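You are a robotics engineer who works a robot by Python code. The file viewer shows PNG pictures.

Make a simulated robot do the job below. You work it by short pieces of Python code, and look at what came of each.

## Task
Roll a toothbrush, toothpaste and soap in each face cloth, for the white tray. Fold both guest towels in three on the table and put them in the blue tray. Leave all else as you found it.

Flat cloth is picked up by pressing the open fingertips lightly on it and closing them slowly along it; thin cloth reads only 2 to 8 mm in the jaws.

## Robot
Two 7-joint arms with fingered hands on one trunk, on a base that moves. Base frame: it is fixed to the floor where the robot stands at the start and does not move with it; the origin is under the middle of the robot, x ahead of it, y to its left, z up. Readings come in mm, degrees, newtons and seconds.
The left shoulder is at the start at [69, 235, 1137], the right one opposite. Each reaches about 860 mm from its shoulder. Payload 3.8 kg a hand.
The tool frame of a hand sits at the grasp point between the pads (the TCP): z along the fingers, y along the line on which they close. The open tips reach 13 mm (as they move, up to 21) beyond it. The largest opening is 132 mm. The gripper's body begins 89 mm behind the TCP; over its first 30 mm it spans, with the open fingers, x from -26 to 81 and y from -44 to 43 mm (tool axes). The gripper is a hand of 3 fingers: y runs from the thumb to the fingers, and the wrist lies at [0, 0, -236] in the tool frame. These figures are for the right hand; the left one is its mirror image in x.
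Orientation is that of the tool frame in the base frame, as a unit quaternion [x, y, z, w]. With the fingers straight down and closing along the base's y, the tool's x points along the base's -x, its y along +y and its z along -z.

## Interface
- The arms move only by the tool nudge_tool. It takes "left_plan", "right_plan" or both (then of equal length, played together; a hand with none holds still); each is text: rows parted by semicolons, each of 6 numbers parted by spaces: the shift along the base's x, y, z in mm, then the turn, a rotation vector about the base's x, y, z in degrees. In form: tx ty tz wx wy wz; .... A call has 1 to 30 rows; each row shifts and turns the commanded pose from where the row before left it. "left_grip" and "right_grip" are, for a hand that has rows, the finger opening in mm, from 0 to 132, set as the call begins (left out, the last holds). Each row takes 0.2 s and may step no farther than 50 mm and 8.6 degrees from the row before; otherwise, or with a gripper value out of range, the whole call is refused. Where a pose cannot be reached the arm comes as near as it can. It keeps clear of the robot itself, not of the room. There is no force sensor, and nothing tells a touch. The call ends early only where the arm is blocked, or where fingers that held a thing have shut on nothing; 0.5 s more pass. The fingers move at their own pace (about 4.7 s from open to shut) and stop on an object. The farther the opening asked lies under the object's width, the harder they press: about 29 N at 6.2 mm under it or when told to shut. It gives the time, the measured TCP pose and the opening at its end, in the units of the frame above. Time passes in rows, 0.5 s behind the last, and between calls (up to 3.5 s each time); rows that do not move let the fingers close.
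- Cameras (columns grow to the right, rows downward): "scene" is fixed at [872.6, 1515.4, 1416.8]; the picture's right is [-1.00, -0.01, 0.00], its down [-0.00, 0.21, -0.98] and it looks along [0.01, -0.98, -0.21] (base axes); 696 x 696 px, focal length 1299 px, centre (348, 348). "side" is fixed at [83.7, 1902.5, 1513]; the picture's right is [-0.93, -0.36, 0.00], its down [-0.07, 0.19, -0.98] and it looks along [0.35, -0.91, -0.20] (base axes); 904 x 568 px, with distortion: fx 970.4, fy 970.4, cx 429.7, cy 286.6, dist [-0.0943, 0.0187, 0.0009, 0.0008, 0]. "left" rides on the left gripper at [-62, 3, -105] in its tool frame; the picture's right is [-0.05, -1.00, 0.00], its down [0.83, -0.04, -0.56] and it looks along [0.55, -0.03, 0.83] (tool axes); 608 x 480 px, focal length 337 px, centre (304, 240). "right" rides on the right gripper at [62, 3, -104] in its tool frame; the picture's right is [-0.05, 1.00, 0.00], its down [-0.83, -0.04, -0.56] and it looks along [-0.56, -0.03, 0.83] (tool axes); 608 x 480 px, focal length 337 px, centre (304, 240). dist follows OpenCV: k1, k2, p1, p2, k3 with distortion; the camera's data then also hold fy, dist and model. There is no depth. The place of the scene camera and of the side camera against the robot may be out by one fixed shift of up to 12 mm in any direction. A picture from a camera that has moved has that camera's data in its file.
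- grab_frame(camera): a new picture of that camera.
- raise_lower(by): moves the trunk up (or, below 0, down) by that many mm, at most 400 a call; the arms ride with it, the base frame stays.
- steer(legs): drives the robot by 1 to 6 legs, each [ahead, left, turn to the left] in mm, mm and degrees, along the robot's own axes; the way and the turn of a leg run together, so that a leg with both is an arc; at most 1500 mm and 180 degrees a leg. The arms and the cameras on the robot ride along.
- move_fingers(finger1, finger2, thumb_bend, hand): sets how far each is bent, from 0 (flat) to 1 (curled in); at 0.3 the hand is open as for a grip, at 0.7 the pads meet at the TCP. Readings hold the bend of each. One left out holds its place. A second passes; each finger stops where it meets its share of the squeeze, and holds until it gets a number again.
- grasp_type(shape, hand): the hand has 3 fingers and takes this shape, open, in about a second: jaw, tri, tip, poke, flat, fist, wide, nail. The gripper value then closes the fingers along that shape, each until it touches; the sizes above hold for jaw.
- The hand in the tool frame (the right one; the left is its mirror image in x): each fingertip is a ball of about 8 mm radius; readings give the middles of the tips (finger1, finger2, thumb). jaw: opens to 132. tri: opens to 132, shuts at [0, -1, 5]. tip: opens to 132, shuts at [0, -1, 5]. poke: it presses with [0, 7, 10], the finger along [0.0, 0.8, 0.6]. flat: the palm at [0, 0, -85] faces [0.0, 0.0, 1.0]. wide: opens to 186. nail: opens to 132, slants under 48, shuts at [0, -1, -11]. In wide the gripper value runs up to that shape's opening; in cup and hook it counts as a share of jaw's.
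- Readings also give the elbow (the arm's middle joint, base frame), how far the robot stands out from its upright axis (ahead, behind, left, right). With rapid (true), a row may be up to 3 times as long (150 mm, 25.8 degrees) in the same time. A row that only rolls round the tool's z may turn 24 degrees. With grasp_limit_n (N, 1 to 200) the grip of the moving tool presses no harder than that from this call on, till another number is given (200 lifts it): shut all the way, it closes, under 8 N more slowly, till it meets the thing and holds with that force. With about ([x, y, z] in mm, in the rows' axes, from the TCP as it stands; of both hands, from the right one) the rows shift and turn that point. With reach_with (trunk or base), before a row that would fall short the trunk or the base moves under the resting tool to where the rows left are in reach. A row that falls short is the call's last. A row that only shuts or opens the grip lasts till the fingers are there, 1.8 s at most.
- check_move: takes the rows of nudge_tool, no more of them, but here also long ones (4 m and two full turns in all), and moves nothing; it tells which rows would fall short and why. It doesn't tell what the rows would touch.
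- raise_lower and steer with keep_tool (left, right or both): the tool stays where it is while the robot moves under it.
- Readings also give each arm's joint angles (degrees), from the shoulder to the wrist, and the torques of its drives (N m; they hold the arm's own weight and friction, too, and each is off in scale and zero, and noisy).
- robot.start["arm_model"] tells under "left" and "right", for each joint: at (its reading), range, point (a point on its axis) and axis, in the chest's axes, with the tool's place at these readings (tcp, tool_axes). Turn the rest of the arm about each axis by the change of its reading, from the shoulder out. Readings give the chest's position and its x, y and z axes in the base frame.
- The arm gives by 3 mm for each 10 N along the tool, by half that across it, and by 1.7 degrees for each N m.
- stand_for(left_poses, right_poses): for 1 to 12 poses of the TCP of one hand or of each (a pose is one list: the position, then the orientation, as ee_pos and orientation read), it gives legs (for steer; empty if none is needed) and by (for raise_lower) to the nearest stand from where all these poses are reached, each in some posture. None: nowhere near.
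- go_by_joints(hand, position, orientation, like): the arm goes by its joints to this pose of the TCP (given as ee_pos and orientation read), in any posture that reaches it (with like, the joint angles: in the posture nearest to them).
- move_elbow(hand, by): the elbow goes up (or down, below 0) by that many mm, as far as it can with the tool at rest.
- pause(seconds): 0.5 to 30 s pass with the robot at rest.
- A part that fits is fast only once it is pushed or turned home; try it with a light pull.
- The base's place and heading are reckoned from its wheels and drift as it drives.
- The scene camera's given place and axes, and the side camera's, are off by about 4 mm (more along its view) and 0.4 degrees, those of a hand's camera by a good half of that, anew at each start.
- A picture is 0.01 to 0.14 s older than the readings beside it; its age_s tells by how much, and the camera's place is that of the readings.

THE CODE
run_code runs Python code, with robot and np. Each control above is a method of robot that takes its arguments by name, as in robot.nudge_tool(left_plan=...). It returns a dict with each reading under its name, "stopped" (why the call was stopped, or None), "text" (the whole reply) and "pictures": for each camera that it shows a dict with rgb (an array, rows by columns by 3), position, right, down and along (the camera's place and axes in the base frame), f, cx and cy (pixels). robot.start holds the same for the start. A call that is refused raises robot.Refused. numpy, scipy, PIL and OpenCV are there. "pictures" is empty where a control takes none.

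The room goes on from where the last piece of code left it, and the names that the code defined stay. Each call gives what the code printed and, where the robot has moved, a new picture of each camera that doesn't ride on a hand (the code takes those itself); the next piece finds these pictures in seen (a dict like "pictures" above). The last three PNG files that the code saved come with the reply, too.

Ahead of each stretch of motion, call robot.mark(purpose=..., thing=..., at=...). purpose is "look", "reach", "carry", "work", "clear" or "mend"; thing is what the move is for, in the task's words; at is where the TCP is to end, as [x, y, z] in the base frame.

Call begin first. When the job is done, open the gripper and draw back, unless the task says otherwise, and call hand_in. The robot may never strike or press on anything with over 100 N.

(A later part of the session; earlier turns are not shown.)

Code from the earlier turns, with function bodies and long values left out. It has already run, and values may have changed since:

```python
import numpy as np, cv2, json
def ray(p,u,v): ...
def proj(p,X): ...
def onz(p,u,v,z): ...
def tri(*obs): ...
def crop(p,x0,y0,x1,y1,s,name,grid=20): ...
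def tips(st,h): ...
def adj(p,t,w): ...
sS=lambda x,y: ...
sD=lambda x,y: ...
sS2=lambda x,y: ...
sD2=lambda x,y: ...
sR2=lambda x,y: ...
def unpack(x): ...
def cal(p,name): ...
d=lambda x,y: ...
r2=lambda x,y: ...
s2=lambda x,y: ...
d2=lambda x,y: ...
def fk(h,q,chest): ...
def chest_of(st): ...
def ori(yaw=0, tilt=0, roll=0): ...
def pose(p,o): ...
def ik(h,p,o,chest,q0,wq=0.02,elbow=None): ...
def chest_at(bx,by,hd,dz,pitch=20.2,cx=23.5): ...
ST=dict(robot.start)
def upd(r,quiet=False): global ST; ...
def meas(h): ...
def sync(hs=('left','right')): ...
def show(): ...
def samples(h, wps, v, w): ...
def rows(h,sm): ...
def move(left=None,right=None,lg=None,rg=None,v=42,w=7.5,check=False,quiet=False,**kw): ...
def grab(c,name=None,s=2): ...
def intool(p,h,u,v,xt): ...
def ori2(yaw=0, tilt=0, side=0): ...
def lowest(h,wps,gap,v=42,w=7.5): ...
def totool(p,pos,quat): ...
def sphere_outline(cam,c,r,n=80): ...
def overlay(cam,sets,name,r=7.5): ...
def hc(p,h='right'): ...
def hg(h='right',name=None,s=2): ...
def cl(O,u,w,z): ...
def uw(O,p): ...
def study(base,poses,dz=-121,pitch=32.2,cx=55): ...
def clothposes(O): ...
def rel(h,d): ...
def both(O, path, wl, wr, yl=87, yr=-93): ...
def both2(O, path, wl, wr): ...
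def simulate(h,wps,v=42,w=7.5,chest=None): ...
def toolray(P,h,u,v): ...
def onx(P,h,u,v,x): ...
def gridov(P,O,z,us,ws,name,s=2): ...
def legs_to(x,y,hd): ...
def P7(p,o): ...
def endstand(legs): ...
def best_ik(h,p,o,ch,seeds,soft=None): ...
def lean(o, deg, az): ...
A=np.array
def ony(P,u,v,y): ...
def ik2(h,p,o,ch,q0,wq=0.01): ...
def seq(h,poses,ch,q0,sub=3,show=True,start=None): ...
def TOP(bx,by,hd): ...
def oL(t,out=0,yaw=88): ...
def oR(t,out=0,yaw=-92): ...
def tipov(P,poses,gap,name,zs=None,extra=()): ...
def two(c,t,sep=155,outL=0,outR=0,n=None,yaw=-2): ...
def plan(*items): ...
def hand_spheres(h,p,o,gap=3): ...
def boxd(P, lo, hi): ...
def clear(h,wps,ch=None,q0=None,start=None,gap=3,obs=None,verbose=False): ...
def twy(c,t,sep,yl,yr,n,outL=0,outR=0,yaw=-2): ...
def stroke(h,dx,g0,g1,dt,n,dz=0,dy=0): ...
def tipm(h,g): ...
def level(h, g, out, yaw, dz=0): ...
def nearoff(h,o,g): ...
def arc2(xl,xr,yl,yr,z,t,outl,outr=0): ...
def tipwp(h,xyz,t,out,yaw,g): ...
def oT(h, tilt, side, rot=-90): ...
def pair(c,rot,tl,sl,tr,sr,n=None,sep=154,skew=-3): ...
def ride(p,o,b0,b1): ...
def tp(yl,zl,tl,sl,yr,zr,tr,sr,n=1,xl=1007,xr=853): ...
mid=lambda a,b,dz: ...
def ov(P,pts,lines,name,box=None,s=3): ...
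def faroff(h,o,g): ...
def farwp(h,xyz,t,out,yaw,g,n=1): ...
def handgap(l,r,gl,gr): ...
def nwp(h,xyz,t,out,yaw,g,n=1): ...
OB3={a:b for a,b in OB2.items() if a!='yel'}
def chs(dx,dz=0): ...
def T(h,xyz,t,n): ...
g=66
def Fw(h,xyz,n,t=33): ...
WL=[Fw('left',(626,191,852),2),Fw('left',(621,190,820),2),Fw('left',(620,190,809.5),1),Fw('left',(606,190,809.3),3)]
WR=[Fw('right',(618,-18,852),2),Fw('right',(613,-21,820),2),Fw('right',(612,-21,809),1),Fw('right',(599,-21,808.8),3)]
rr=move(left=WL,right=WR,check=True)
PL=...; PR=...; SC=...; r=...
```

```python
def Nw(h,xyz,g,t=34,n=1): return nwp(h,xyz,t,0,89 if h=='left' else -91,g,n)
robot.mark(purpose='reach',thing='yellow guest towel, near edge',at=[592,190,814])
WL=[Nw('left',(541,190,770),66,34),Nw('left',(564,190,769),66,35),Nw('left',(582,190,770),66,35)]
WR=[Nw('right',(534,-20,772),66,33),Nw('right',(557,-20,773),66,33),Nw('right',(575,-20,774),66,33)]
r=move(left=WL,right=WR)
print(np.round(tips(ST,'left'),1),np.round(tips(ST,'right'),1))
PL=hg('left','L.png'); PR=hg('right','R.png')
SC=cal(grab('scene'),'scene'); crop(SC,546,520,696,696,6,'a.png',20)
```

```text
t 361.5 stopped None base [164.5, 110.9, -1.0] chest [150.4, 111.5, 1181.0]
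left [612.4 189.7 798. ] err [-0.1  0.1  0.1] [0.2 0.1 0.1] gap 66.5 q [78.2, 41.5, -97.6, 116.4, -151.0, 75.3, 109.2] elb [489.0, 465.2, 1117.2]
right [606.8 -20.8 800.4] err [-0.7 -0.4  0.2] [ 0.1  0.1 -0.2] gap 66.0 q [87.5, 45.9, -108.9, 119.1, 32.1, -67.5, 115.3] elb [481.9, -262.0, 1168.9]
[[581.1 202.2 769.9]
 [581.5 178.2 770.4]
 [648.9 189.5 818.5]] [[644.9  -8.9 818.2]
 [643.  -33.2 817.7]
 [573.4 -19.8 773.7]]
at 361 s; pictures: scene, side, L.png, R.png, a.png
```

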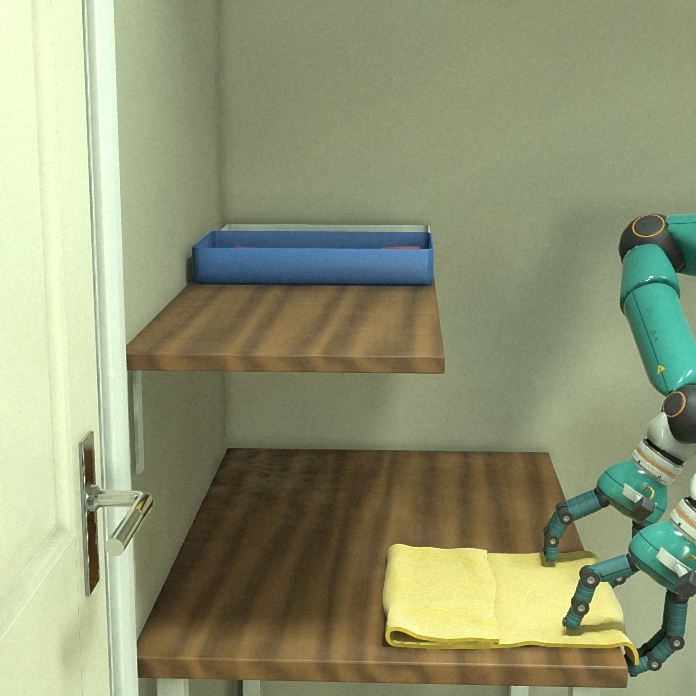

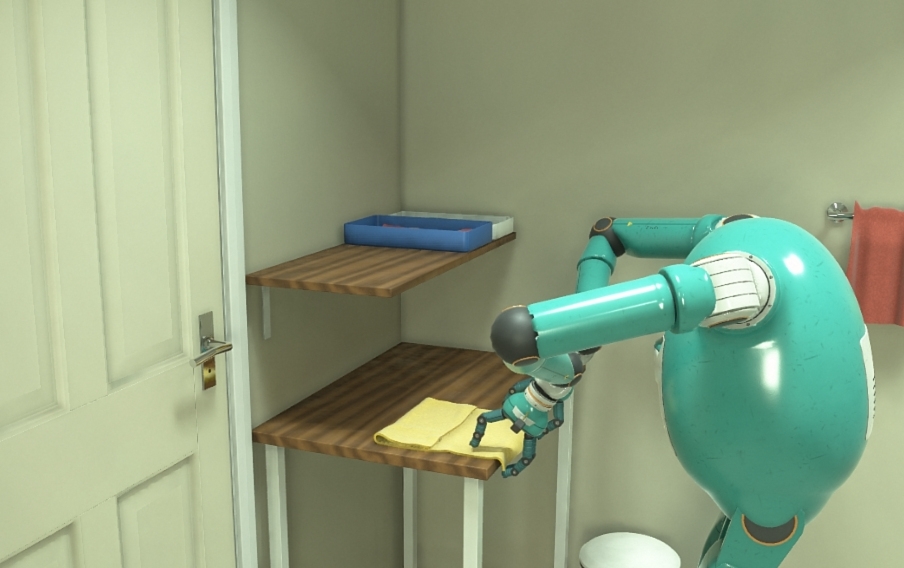

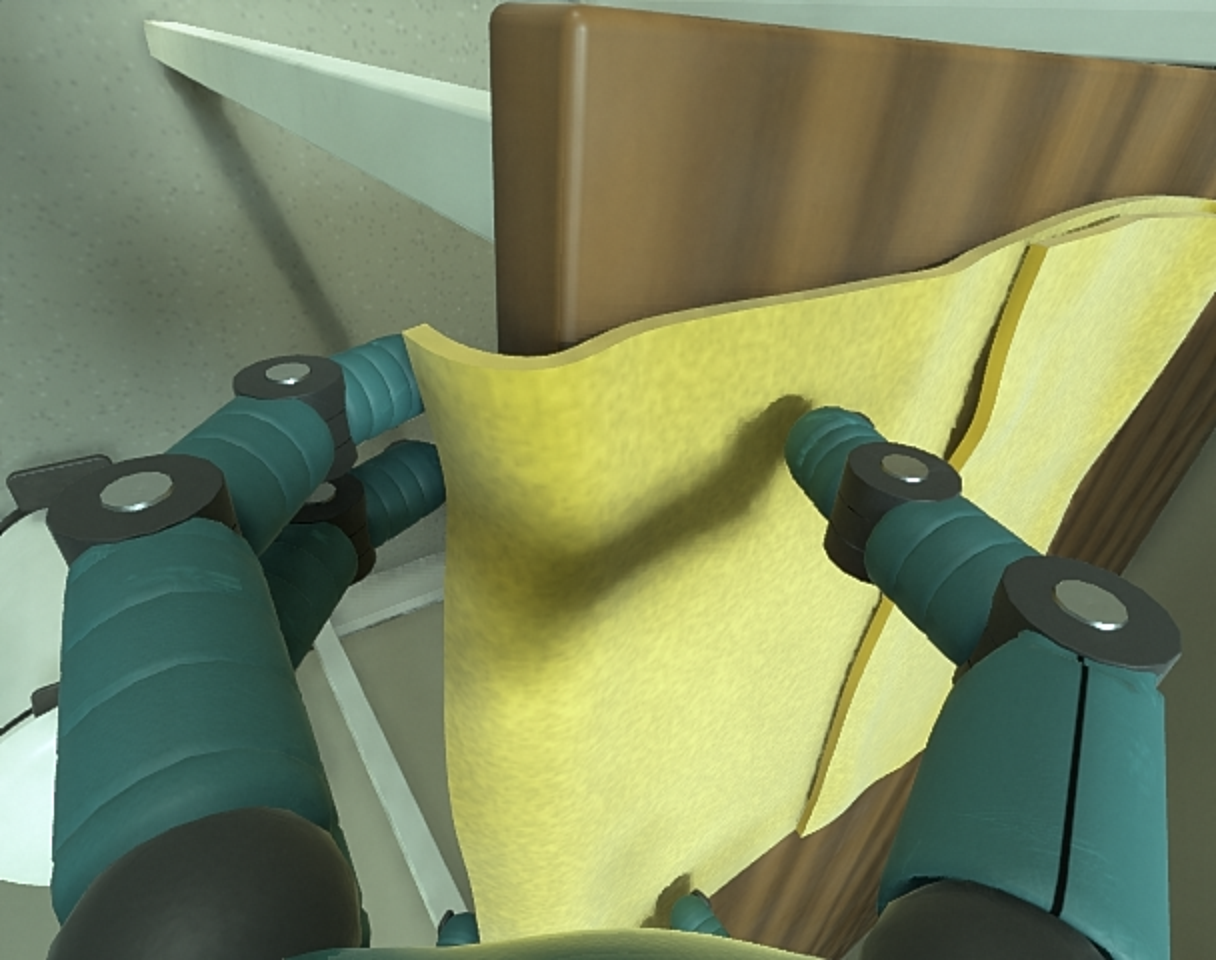

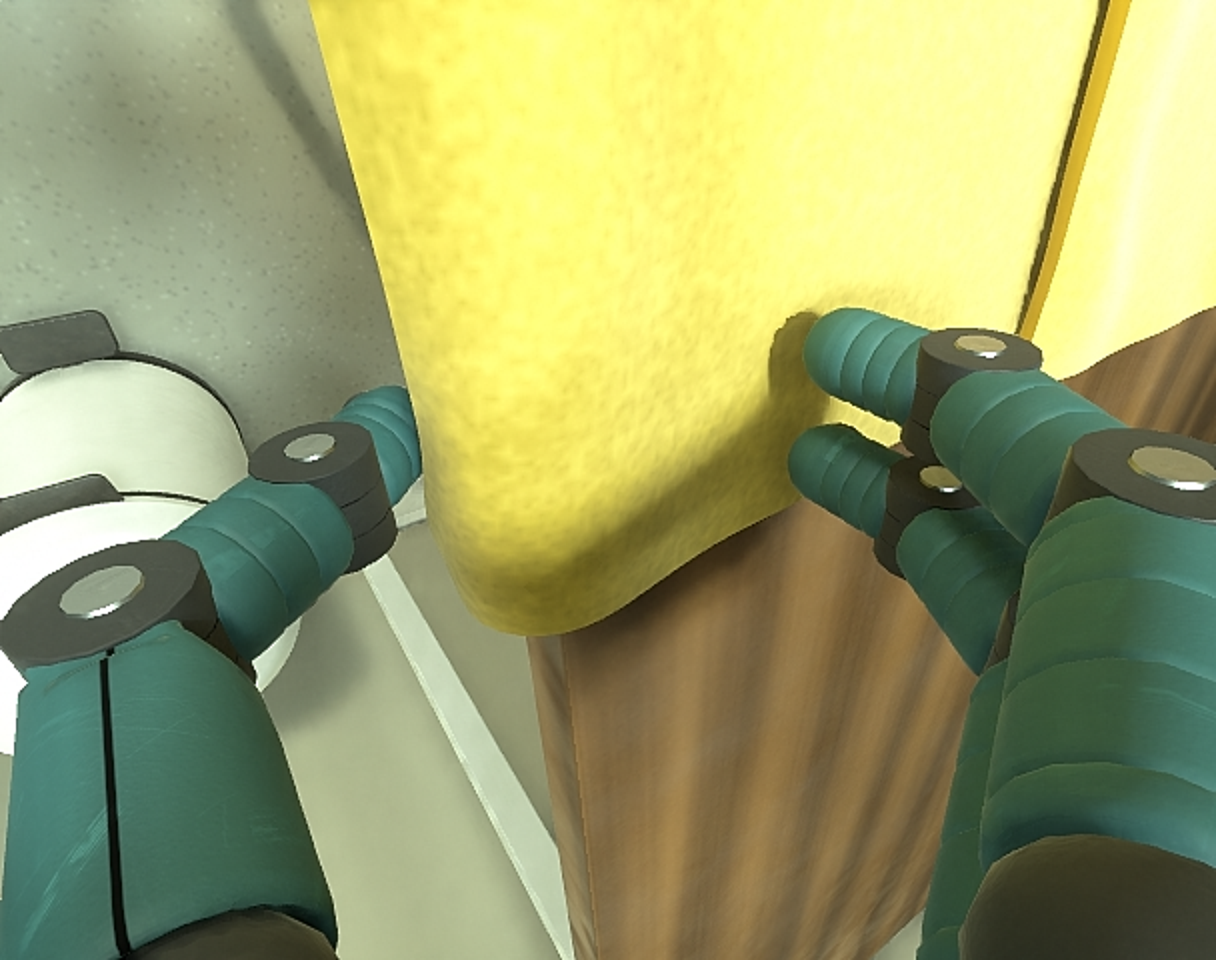

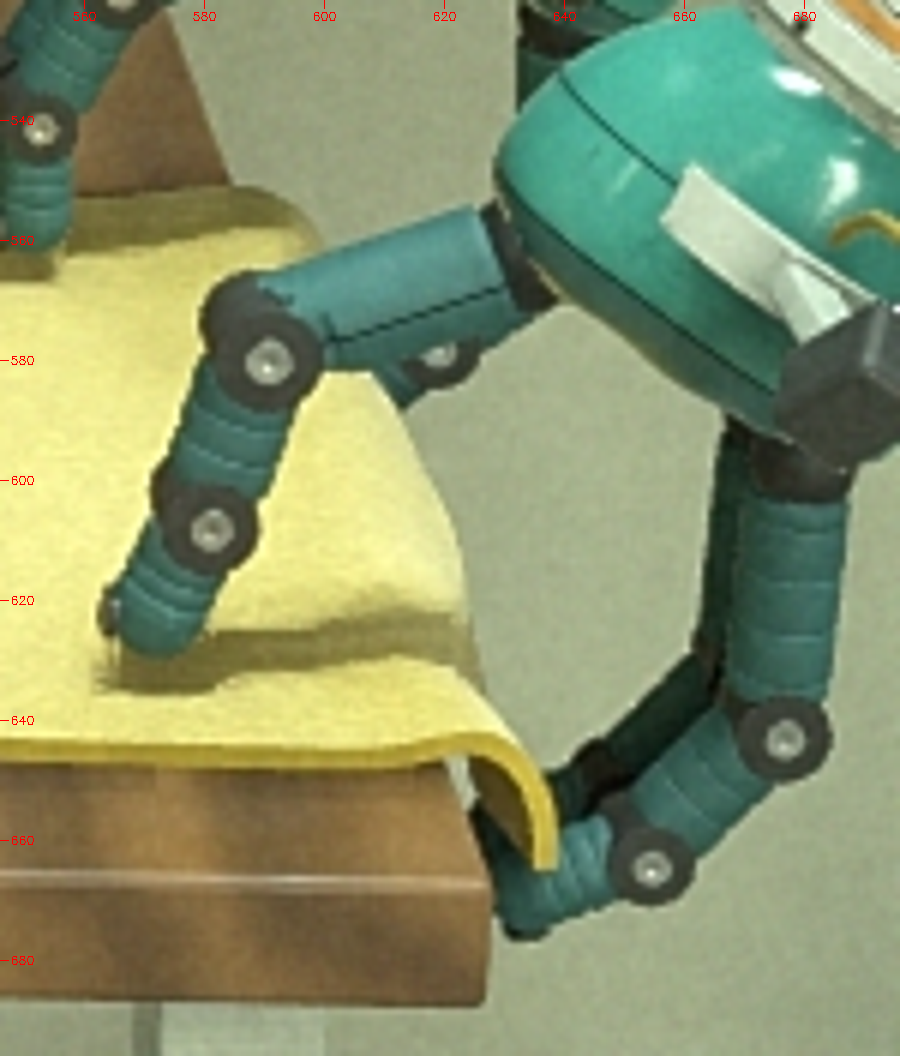

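```python
robot.mark(purpose='mend',thing='yellow guest towel, get the fingertips under its drooping edge',at=[620,190,790])
WL=[Nw('left',(580,190,762),66,35,2),Nw('left',(589,190,762),66,35,2)]
WR=[Nw('right',(573,-20,764.5),66,33,2),Nw('right',(582.5,-20,764.5),66,33,2)]
r=move(left=WL,right=WR)
print(np.round(tips(ST,'left'),1),np.round(tips(ST,'right'),1))
PL=hg('left','L.png'); PR=hg('right','R.png')
SC=cal(grab('scene'),'scene'); crop(SC,546,520,696,696,6,'a.png',20)
```

```text
t 362.7 stopped None base [164.5, 110.9, -1.0] chest [149.9, 111.5, 1181.0]
left [618.5 189.8 790.4] err [-1.   0.2  0.5] [ 0.1 -0.   0.2] gap 66.6 q [77.4, 41.0, -97.5, 114.3, -151.5, 74.0, 108.5] elb [488.0, 464.1, 1113.1]
right [613.9 -20.8 792.2] err [-1.1 -0.4  1.5] [ 0.2 -0.3 -0.1] gap 66.6 q [86.3, 45.2, -108.7, 116.9, 31.2, -66.7, 114.7] elb [481.9, -260.9, 1162.2]
[[587.3 202.2 762.2]
 [587.7 178.2 762.7]
 [655.  189.6 811. ]] [[651.9  -8.9 810.3]
 [651.6 -33.4 810.6]
 [580.7 -19.8 765.2]]
at 363 s; pictures: scene, side, L.png, R.png, a.png
```

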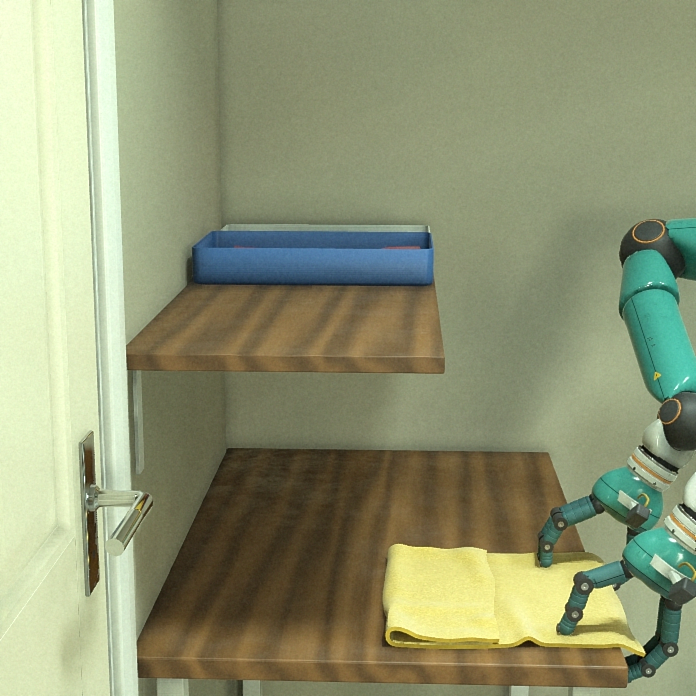

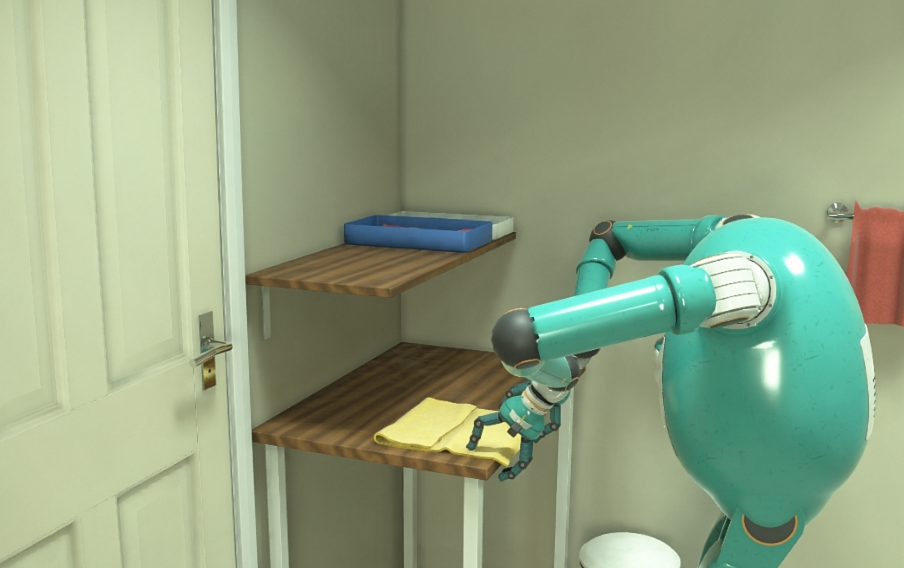

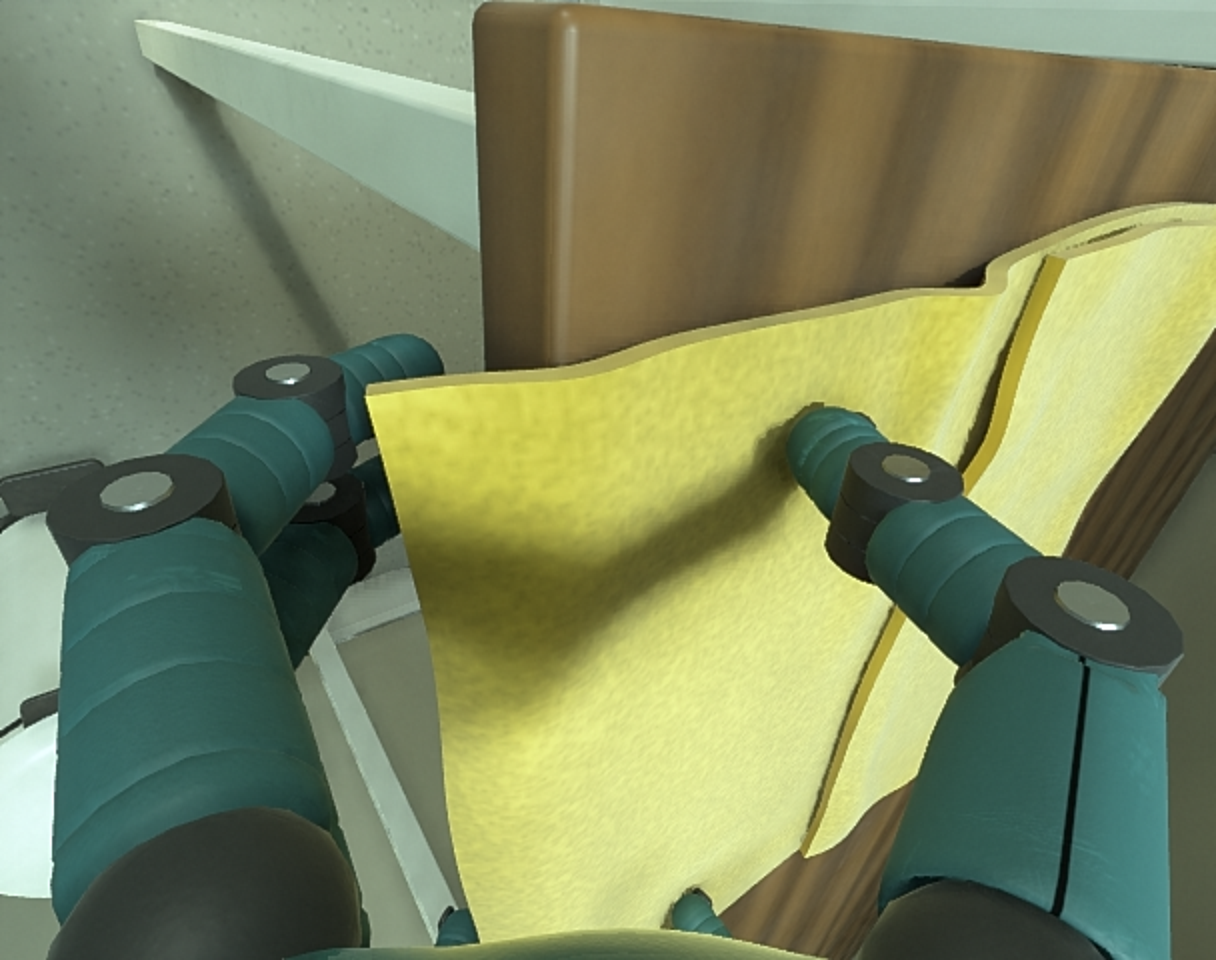

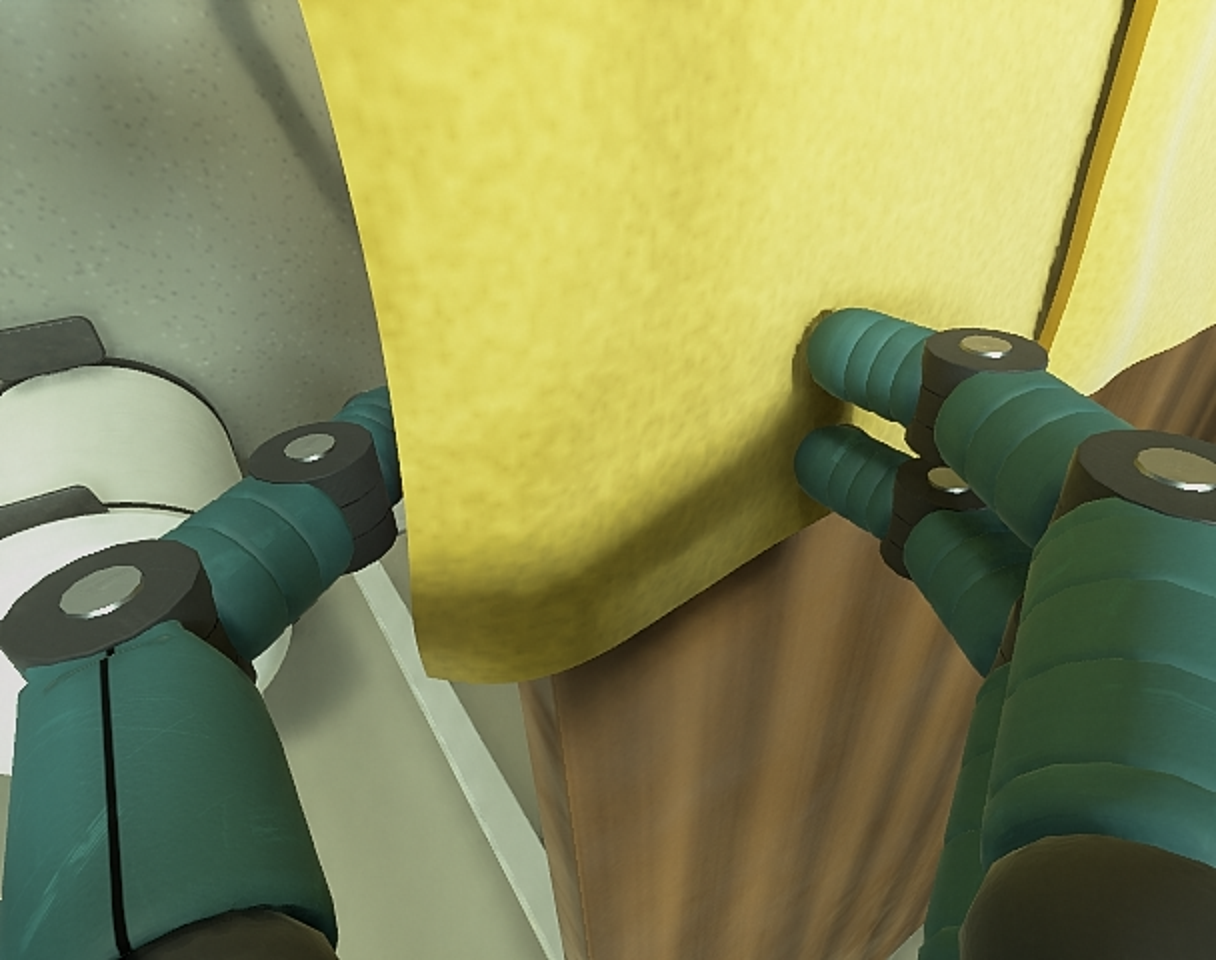

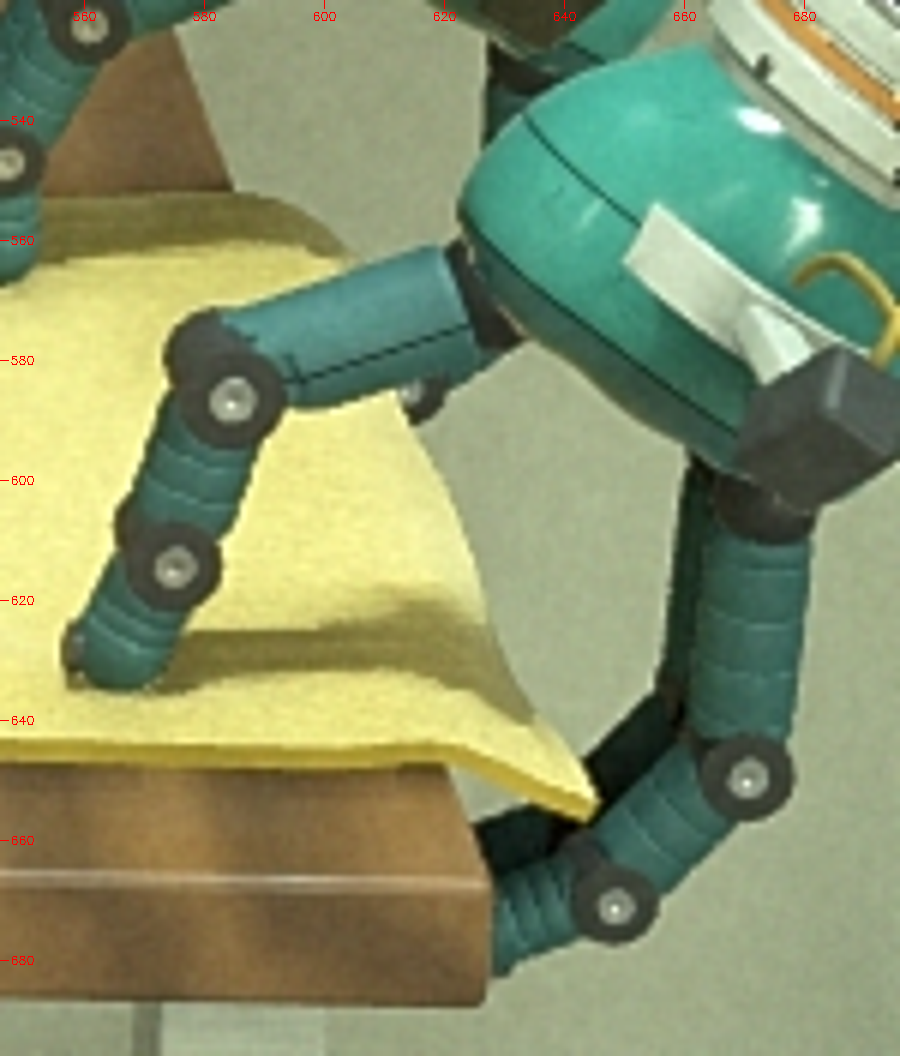

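```python
gs=[56,50.6,45,39.4,33.8,28,22.6,17,11.4,5.8,2]
WL=[Nw('left',(587-0.1*i,190,818.5-(gk+17)*np.sin(np.radians(35))-(1.5 if i>8 else 0)),gk,35) for i,gk in enumerate(gs)]
WR=[Nw('right',(580-0.1*i,-21,818-(gk+17)*np.sin(np.radians(34))-(1.5 if i>8 else 0)),gk,34) for i,gk in enumerate(gs)]
WL.append(WL[-1][:2]+(2,)); WR.append(WR[-1][:2]+(2,))
print([np.round(w[0]).tolist() for w in WL])
robot.mark(purpose='reach',thing='yellow guest towel, pinch the near edge',at=[float(v) for v in np.round(WL[-1][0])])
r=move(left=WL,right=WR,lg=0,rg=0)
if max(ST['left_finger_gap'],ST['right_finger_gap'])>4:
    r=robot.nudge_tool(left_plan='0 0 0 0 0 0',right_plan='0 0 0 0 0 0',left_grip=0,right_grip=0); upd(r)
print(np.round(tips(ST,'left'),1),np.round(tips(ST,'right'),1),ST['left_fingertips'],ST['right_fingertips'])
PL=hg('left','L.png'); PR=hg('right','R.png')
SC=cal(grab('scene'),'scene'); crop(SC,346,490,696,696,4,'a.png',20)
```

```text
[[613.0, 190.0, 802.0], [611.0, 190.0, 803.0], [609.0, 190.0, 805.0], [606.0, 190.0, 806.0], [604.0, 190.0, 808.0], [601.0, 190.0, 810.0], [599.0, 190.0, 811.0], [597.0, 190.0, 813.0], [594.0, 190.0, 814.0], [592.0, 190.0, 815.0], [590.0, 190.0, 816.0], [590.0, 190.0, 816.0]]
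t 365.8 stopped None base [164.5, 110.9, -1.0] chest [150.0, 111.5, 1181.3]
left [589.9 190.  815.9] err [-0.4 -0.   0.3] [0.2 0.1 0.1] gap 0.0 q [78.3, 42.4, -96.4, 122.1, -150.7, 80.0, 110.7] elb [487.9, 469.1, 1121.1]
right [584.6 -21.6 815.6] err [ 0.1 -0.6  0.8] [ 0.3 -0.1 -0.1] gap 0.0 q [87.7, 47.0, -108.9, 125.2, 30.1, -72.2, 118.2] elb [478.9, -266.8, 1174.1]
[[587.3 201.8 805.6]
 [589.1 178.1 806.4]
 [600.7 189.8 816.8]] [[595.3 -10.  815. ]
 [593.2 -34.7 813.6]
 [582.3 -21.9 808.7]] [[-11.8, 8.2, 6.8], [11.9, 6.0, 7.5], [0.0, -9.4, 5.4]] [[11.8, 8.3, 6.3], [-12.9, 6.2, 6.7], [-0.3, -5.8, 4.4]]
at 366 s; pictures: scene, side, L.png, R.png, a.png
```

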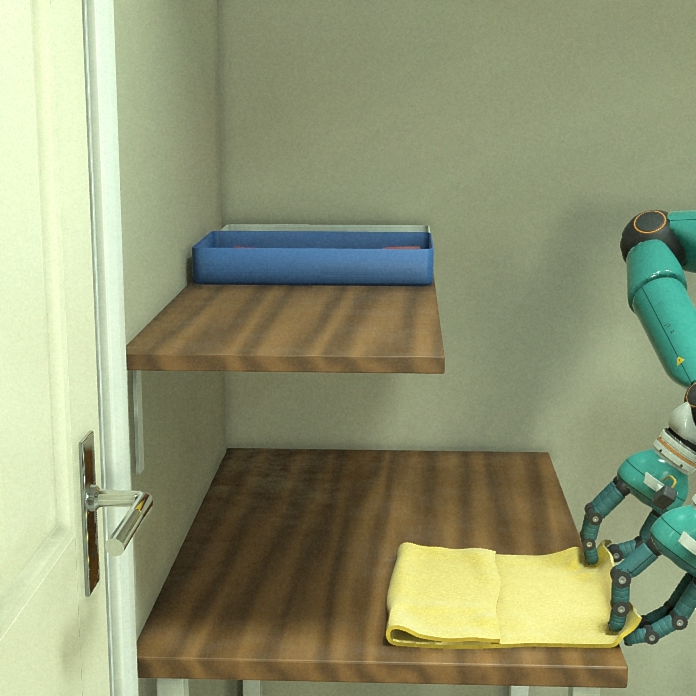

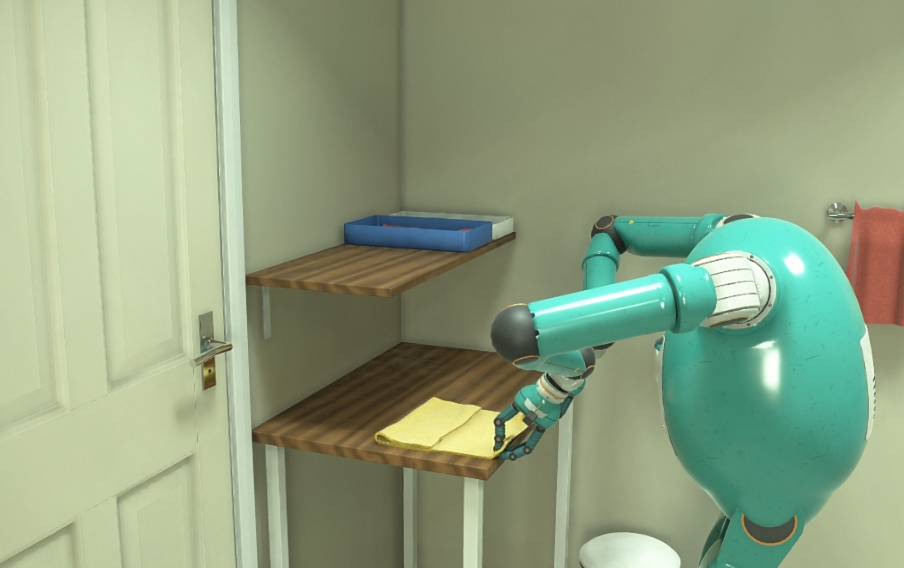

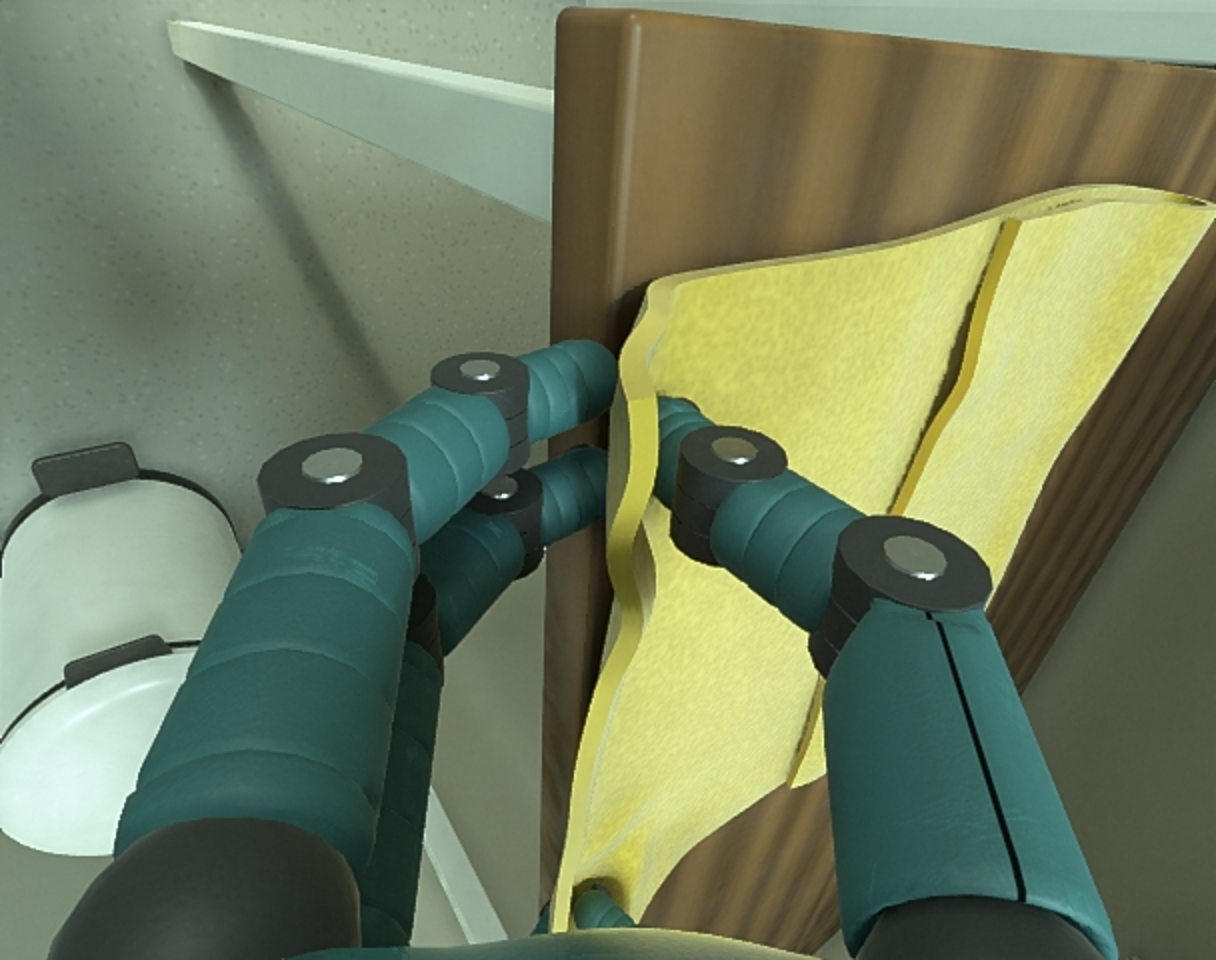

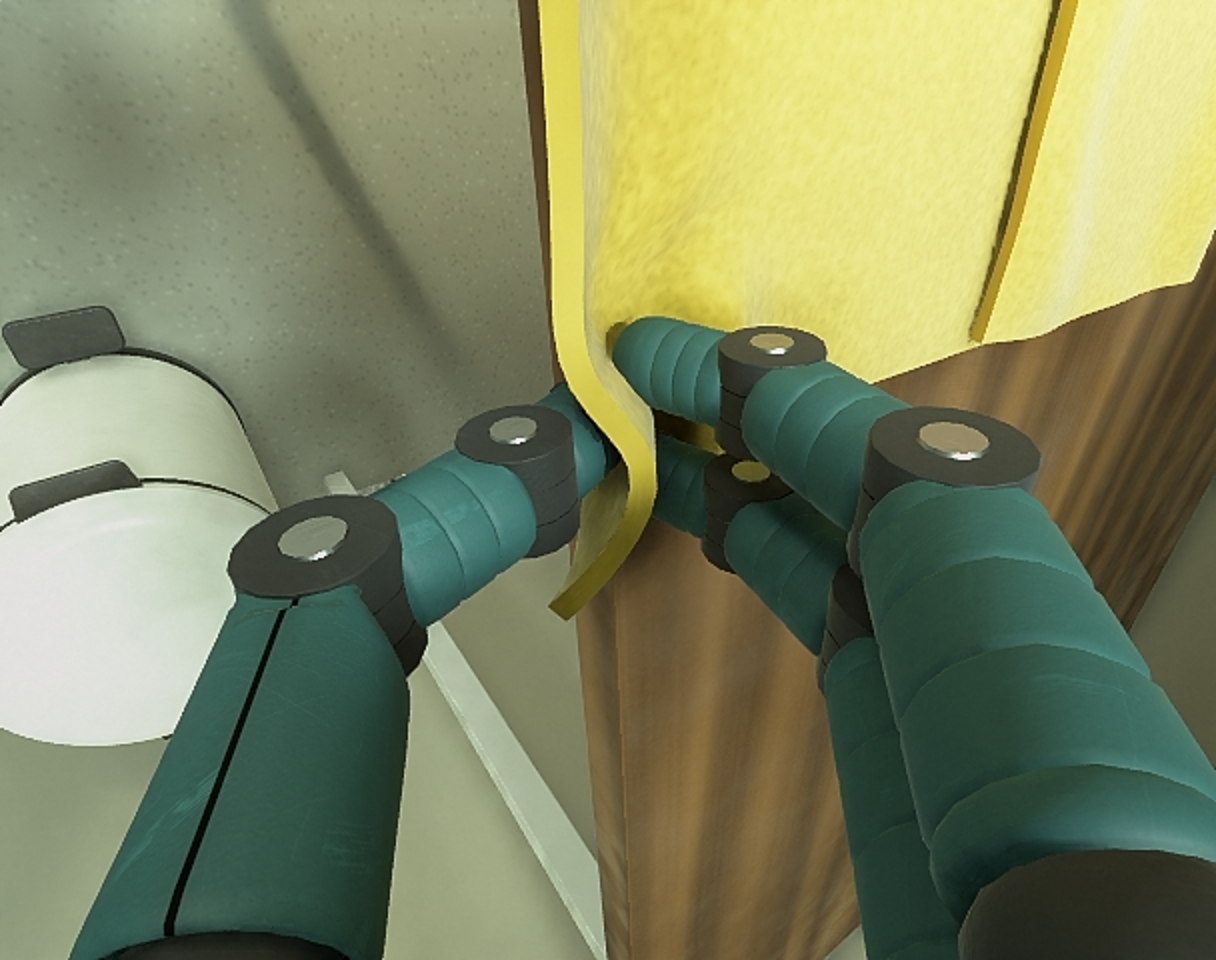

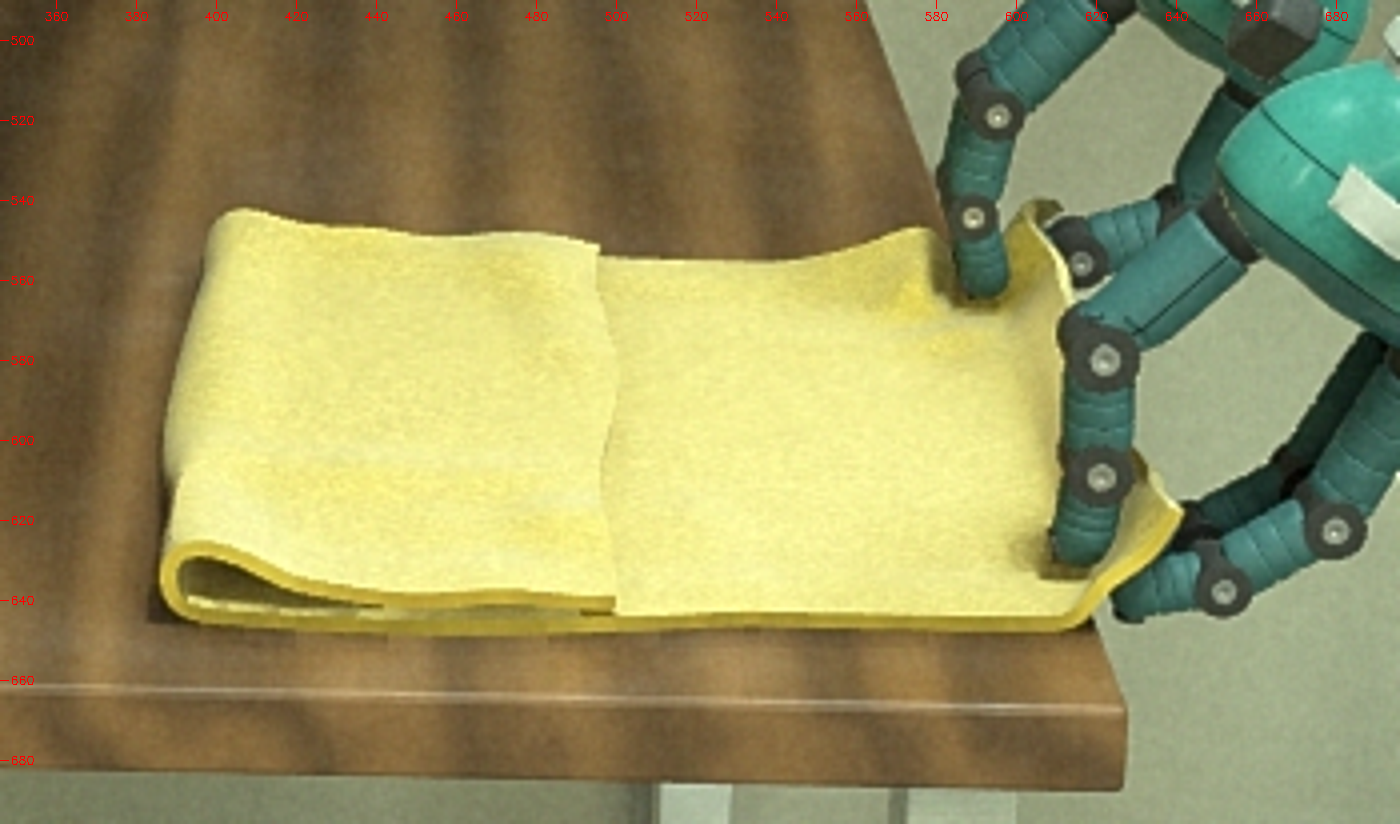

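```python
for n_,uv,z in [('apexL',(386,635),813),('apexM',(387,598),813),('apexR',(398,548),813),('flapL',(499.5,639.5),809),('flap',(496,610),809),('flapM',(500,585),809),('flapR',(495.5,551),809),('L',(470,645),805),('L',(600,644),805),('R',(520,554.5),805)]:
    print(n_,np.round(onz(SC,*uv,z),1))
print('L corner',tri((SC,641,616.5),(PL,320,198)),'R corner',tri((SC,610,541),(PR,279,307)))
print('hand L: flap',np.round(onz(PL,510,111,809.5)),np.round(onz(PL,397,393,809.5)),'side',np.round(onz(PL,450,124,805)),np.round(onz(PL,345,140,805)))
print('hand R: flap',np.round(onz(PR,492,170,809.5)),np.round(onz(PR,539,2,809.5)),'apex',np.round(onz(PR,597,140,815)),'side',np.round(onz(PR,440,190,805)))
```

```text
apexL [855.1 217.3 813. ]
apexM [852.5 116.8 813. ]
apexR [836.1 -44.  813. ]
flapL [732.5 218.4 809. ]
flap [728.7 140.1 809. ]
flapM [716.9  66.6 809. ]
flapR [711.5 -45.4 809. ]
L [764.7 224.  805. ]
L [624.3 219.6 805. ]
R [680.3 -43.9 805. ]
L corner (array([580.2, 212.8, 834. ]), [array([-0. , -0.1]), array([-0.1, -0.1])]) R corner (array([564.7, -51.9, 820.7]), [array([0., 0.]), array([0.2, 0.1])])
hand L: flap [731. 216. 810.] [715. -47. 810.] side [683. 214. 805.] [614. 216. 805.]
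hand R: flap [717. -45. 810.] [719.  35. 810.] apex [849. -58. 815.] side [676. -46. 805.]
at 366 s; pictures: none, as the robot has not moved
```

```python
arcp=[(598,829,34),(613,851,31),(634,875,28),(662,900,25),(695,917,22),(728,913,19),(757,894,17),(781,869,15),(797,848,13)]
WL=[];WR=[]
for i,(x,z,t) in enumerate(arcp):
    f=(x-590)/218
    WL.append((A([x,190-3*f,z]),oL(t,2*f,89),1)); WR.append((A([x-5.5-2*f,-21.5-2*f,z]),oR(t,0,-91),1))
clear('left',WL,obs=OB3); clear('right',WR,obs=OB3)
rr=move(left=WL,right=WR,check=True)
if 'every row is in reach' in rr['text']:
    robot.mark(purpose='work',thing='yellow guest towel, second fold',at=[808,187,832])
    r=move(left=WL,right=WR)
    print(ST['left_fingertips'],ST['right_fingertips'])
    PL=hg('left','L.png'); PR=hg('right','R.png')
    SC=cal(grab('scene'),'scene'); crop(SC,346,490,596,696,5,'a.png',20)
```

```text
l [598. 190. 829.] step 15/1.0 e 0.0 m 17 [  81.   44.  -96.  122. -147.   78.  109.] el [ 490.  471. 1136.] {'table': 11}
  l [613. 190. 851.] step 27/3.0 e 0.0 m 24 [  84.   46.  -93.  120. -139.   76.  104.] el [ 492.  475. 1158.] {'table': 33}
  l [634. 189. 875.] step 32/3.0 e 0.0 m 28 [  87.   47.  -90.  116. -130.   73.   98.] el [ 493.  477. 1179.] {}
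  l [662. 189. 900.] step 38/3.0 e 0.0 m 34 [  90.   48.  -87.  110. -120.   71.   89.] el [ 494.  475. 1196.] {}
  l [695. 189. 917.] step 37/3.0 e 0.0 m 43 [  91.   47.  -85.  101. -112.   70.   79.] el [ 498.  466. 1203.] {}
  l [728. 188. 913.] step 33/3.0 e 0.0 m 46 [  91.   43.  -83.   89. -106.   69.   69.] el [ 504.  449. 1197.] {}
  l [757. 188. 894.] step 35/2.0 e 0.0 m 47 [  90.   39.  -83.   78. -103.   68.   61.] el [ 510.  429. 1181.] {}
  l [781. 187. 869.] step 35/2.0 e 0.0 m 49 [  88.   33.  -83.   66. -100.   66.   53.] el [ 514.  403. 1162.] {'shelf': 40}
  l [797. 187. 848.] step 26/2.0 e 0.0 m 49 [ 87.  28. -82.  54. -98.  66.  45.] el [ 515.  377. 1146.] {'shelf': 24, 'table': 32}
  r [592. -22. 829.] step 16/0.0 e 0.0 m 19 [  90.   48. -108.  125.   33.  -72.  117.] el [ 479. -268. 1186.] {'table': 11}
  r [607. -22. 851.] step 27/3.0 e 0.0 m 21 [  94.   50. -106.  123.   42.  -68.  111.] el [ 477. -272. 1210.] {'table': 33}
  r [628. -22. 875.] step 32/3.0 e 0.0 m 24 [  97.   52. -104.  120.   52.  -64.  103.] el [ 474. -274. 1233.] {}
  r [656. -22. 900.] step 37/3.0 e 0.0 m 31 [ 100.   52. -102.  113.   63.  -61.   93.] el [ 473. -272. 1250.] {}
  r [689. -22. 917.] step 37/3.0 e 0.0 m 40 [ 101.   51. -100.  104.   73.  -61.   81.] el [ 476. -264. 1255.] {}
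  r [721. -23. 913.] step 33/3.0 e 0.0 m 49 [100.  48. -98.  93.  80. -61.  71.] el [ 485. -249. 1244.] {}
  r [750. -23. 894.] step 34/2.0 e 0.0 m 50 [ 97.  43. -97.  81.  84. -60.  62.] el [ 494. -230. 1223.] {}
  r [774. -23. 869.] step 35/2.0 e 0.0 m 51 [ 94.  38. -96.  70.  88. -60.  54.] el [ 502. -208. 1198.] {'shelf': 41}
  r [790. -23. 848.] step 26/2.0 e 0.0 m 52 [ 92.  33. -95.  59.  91. -61.  47.] el [ 506. -186. 1176.] {'shelf': 25, 'table': 32}
9 rows: every row is in reach
left fingertips at the last pose, as now bent (base frame): [[791.0, 199.0, 839.0], [793.0, 175.0, 842.0], [807.0, 186.0, 845.0]]
right fingertips at the last pose, as now bent (base frame): [[798.0, -12.0, 844.0], [796.0, -36.0, 844.0], [786.0, -24.0, 843.0]]
t 368.4 stopped None base [164.5, 110.9, -1.0] chest [149.3, 111.3, 1181.2]
left [795.8 187.2 849. ] err [-1.2  0.   1. ] [-0.3 -0.1 -0.3] gap 0.0 q [87.7, 28.4, -84.1, 54.3, -95.7, 64.8, 45.5] elb [516.0, 377.8, 1150.9]
right [788.7 -23.2 849.5] err [-0.9  0.2  1.5] [-0.1 -0.1  0.1] gap 0.0 q [93.0, 33.0, -97.4, 59.0, 92.9, -59.4, 46.9] elb [507.0, -183.9, 1182.0]
[[-11.4, 9.2, 6.5], [11.9, 5.4, 5.4], [-0.1, -7.8, 5.0]] [[11.0, 6.8, 6.7], [-12.9, 6.2, 6.7], [0.5, -4.8, 3.7]]
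at 369 s; pictures: scene, side, L.png, R.png, a.png
```

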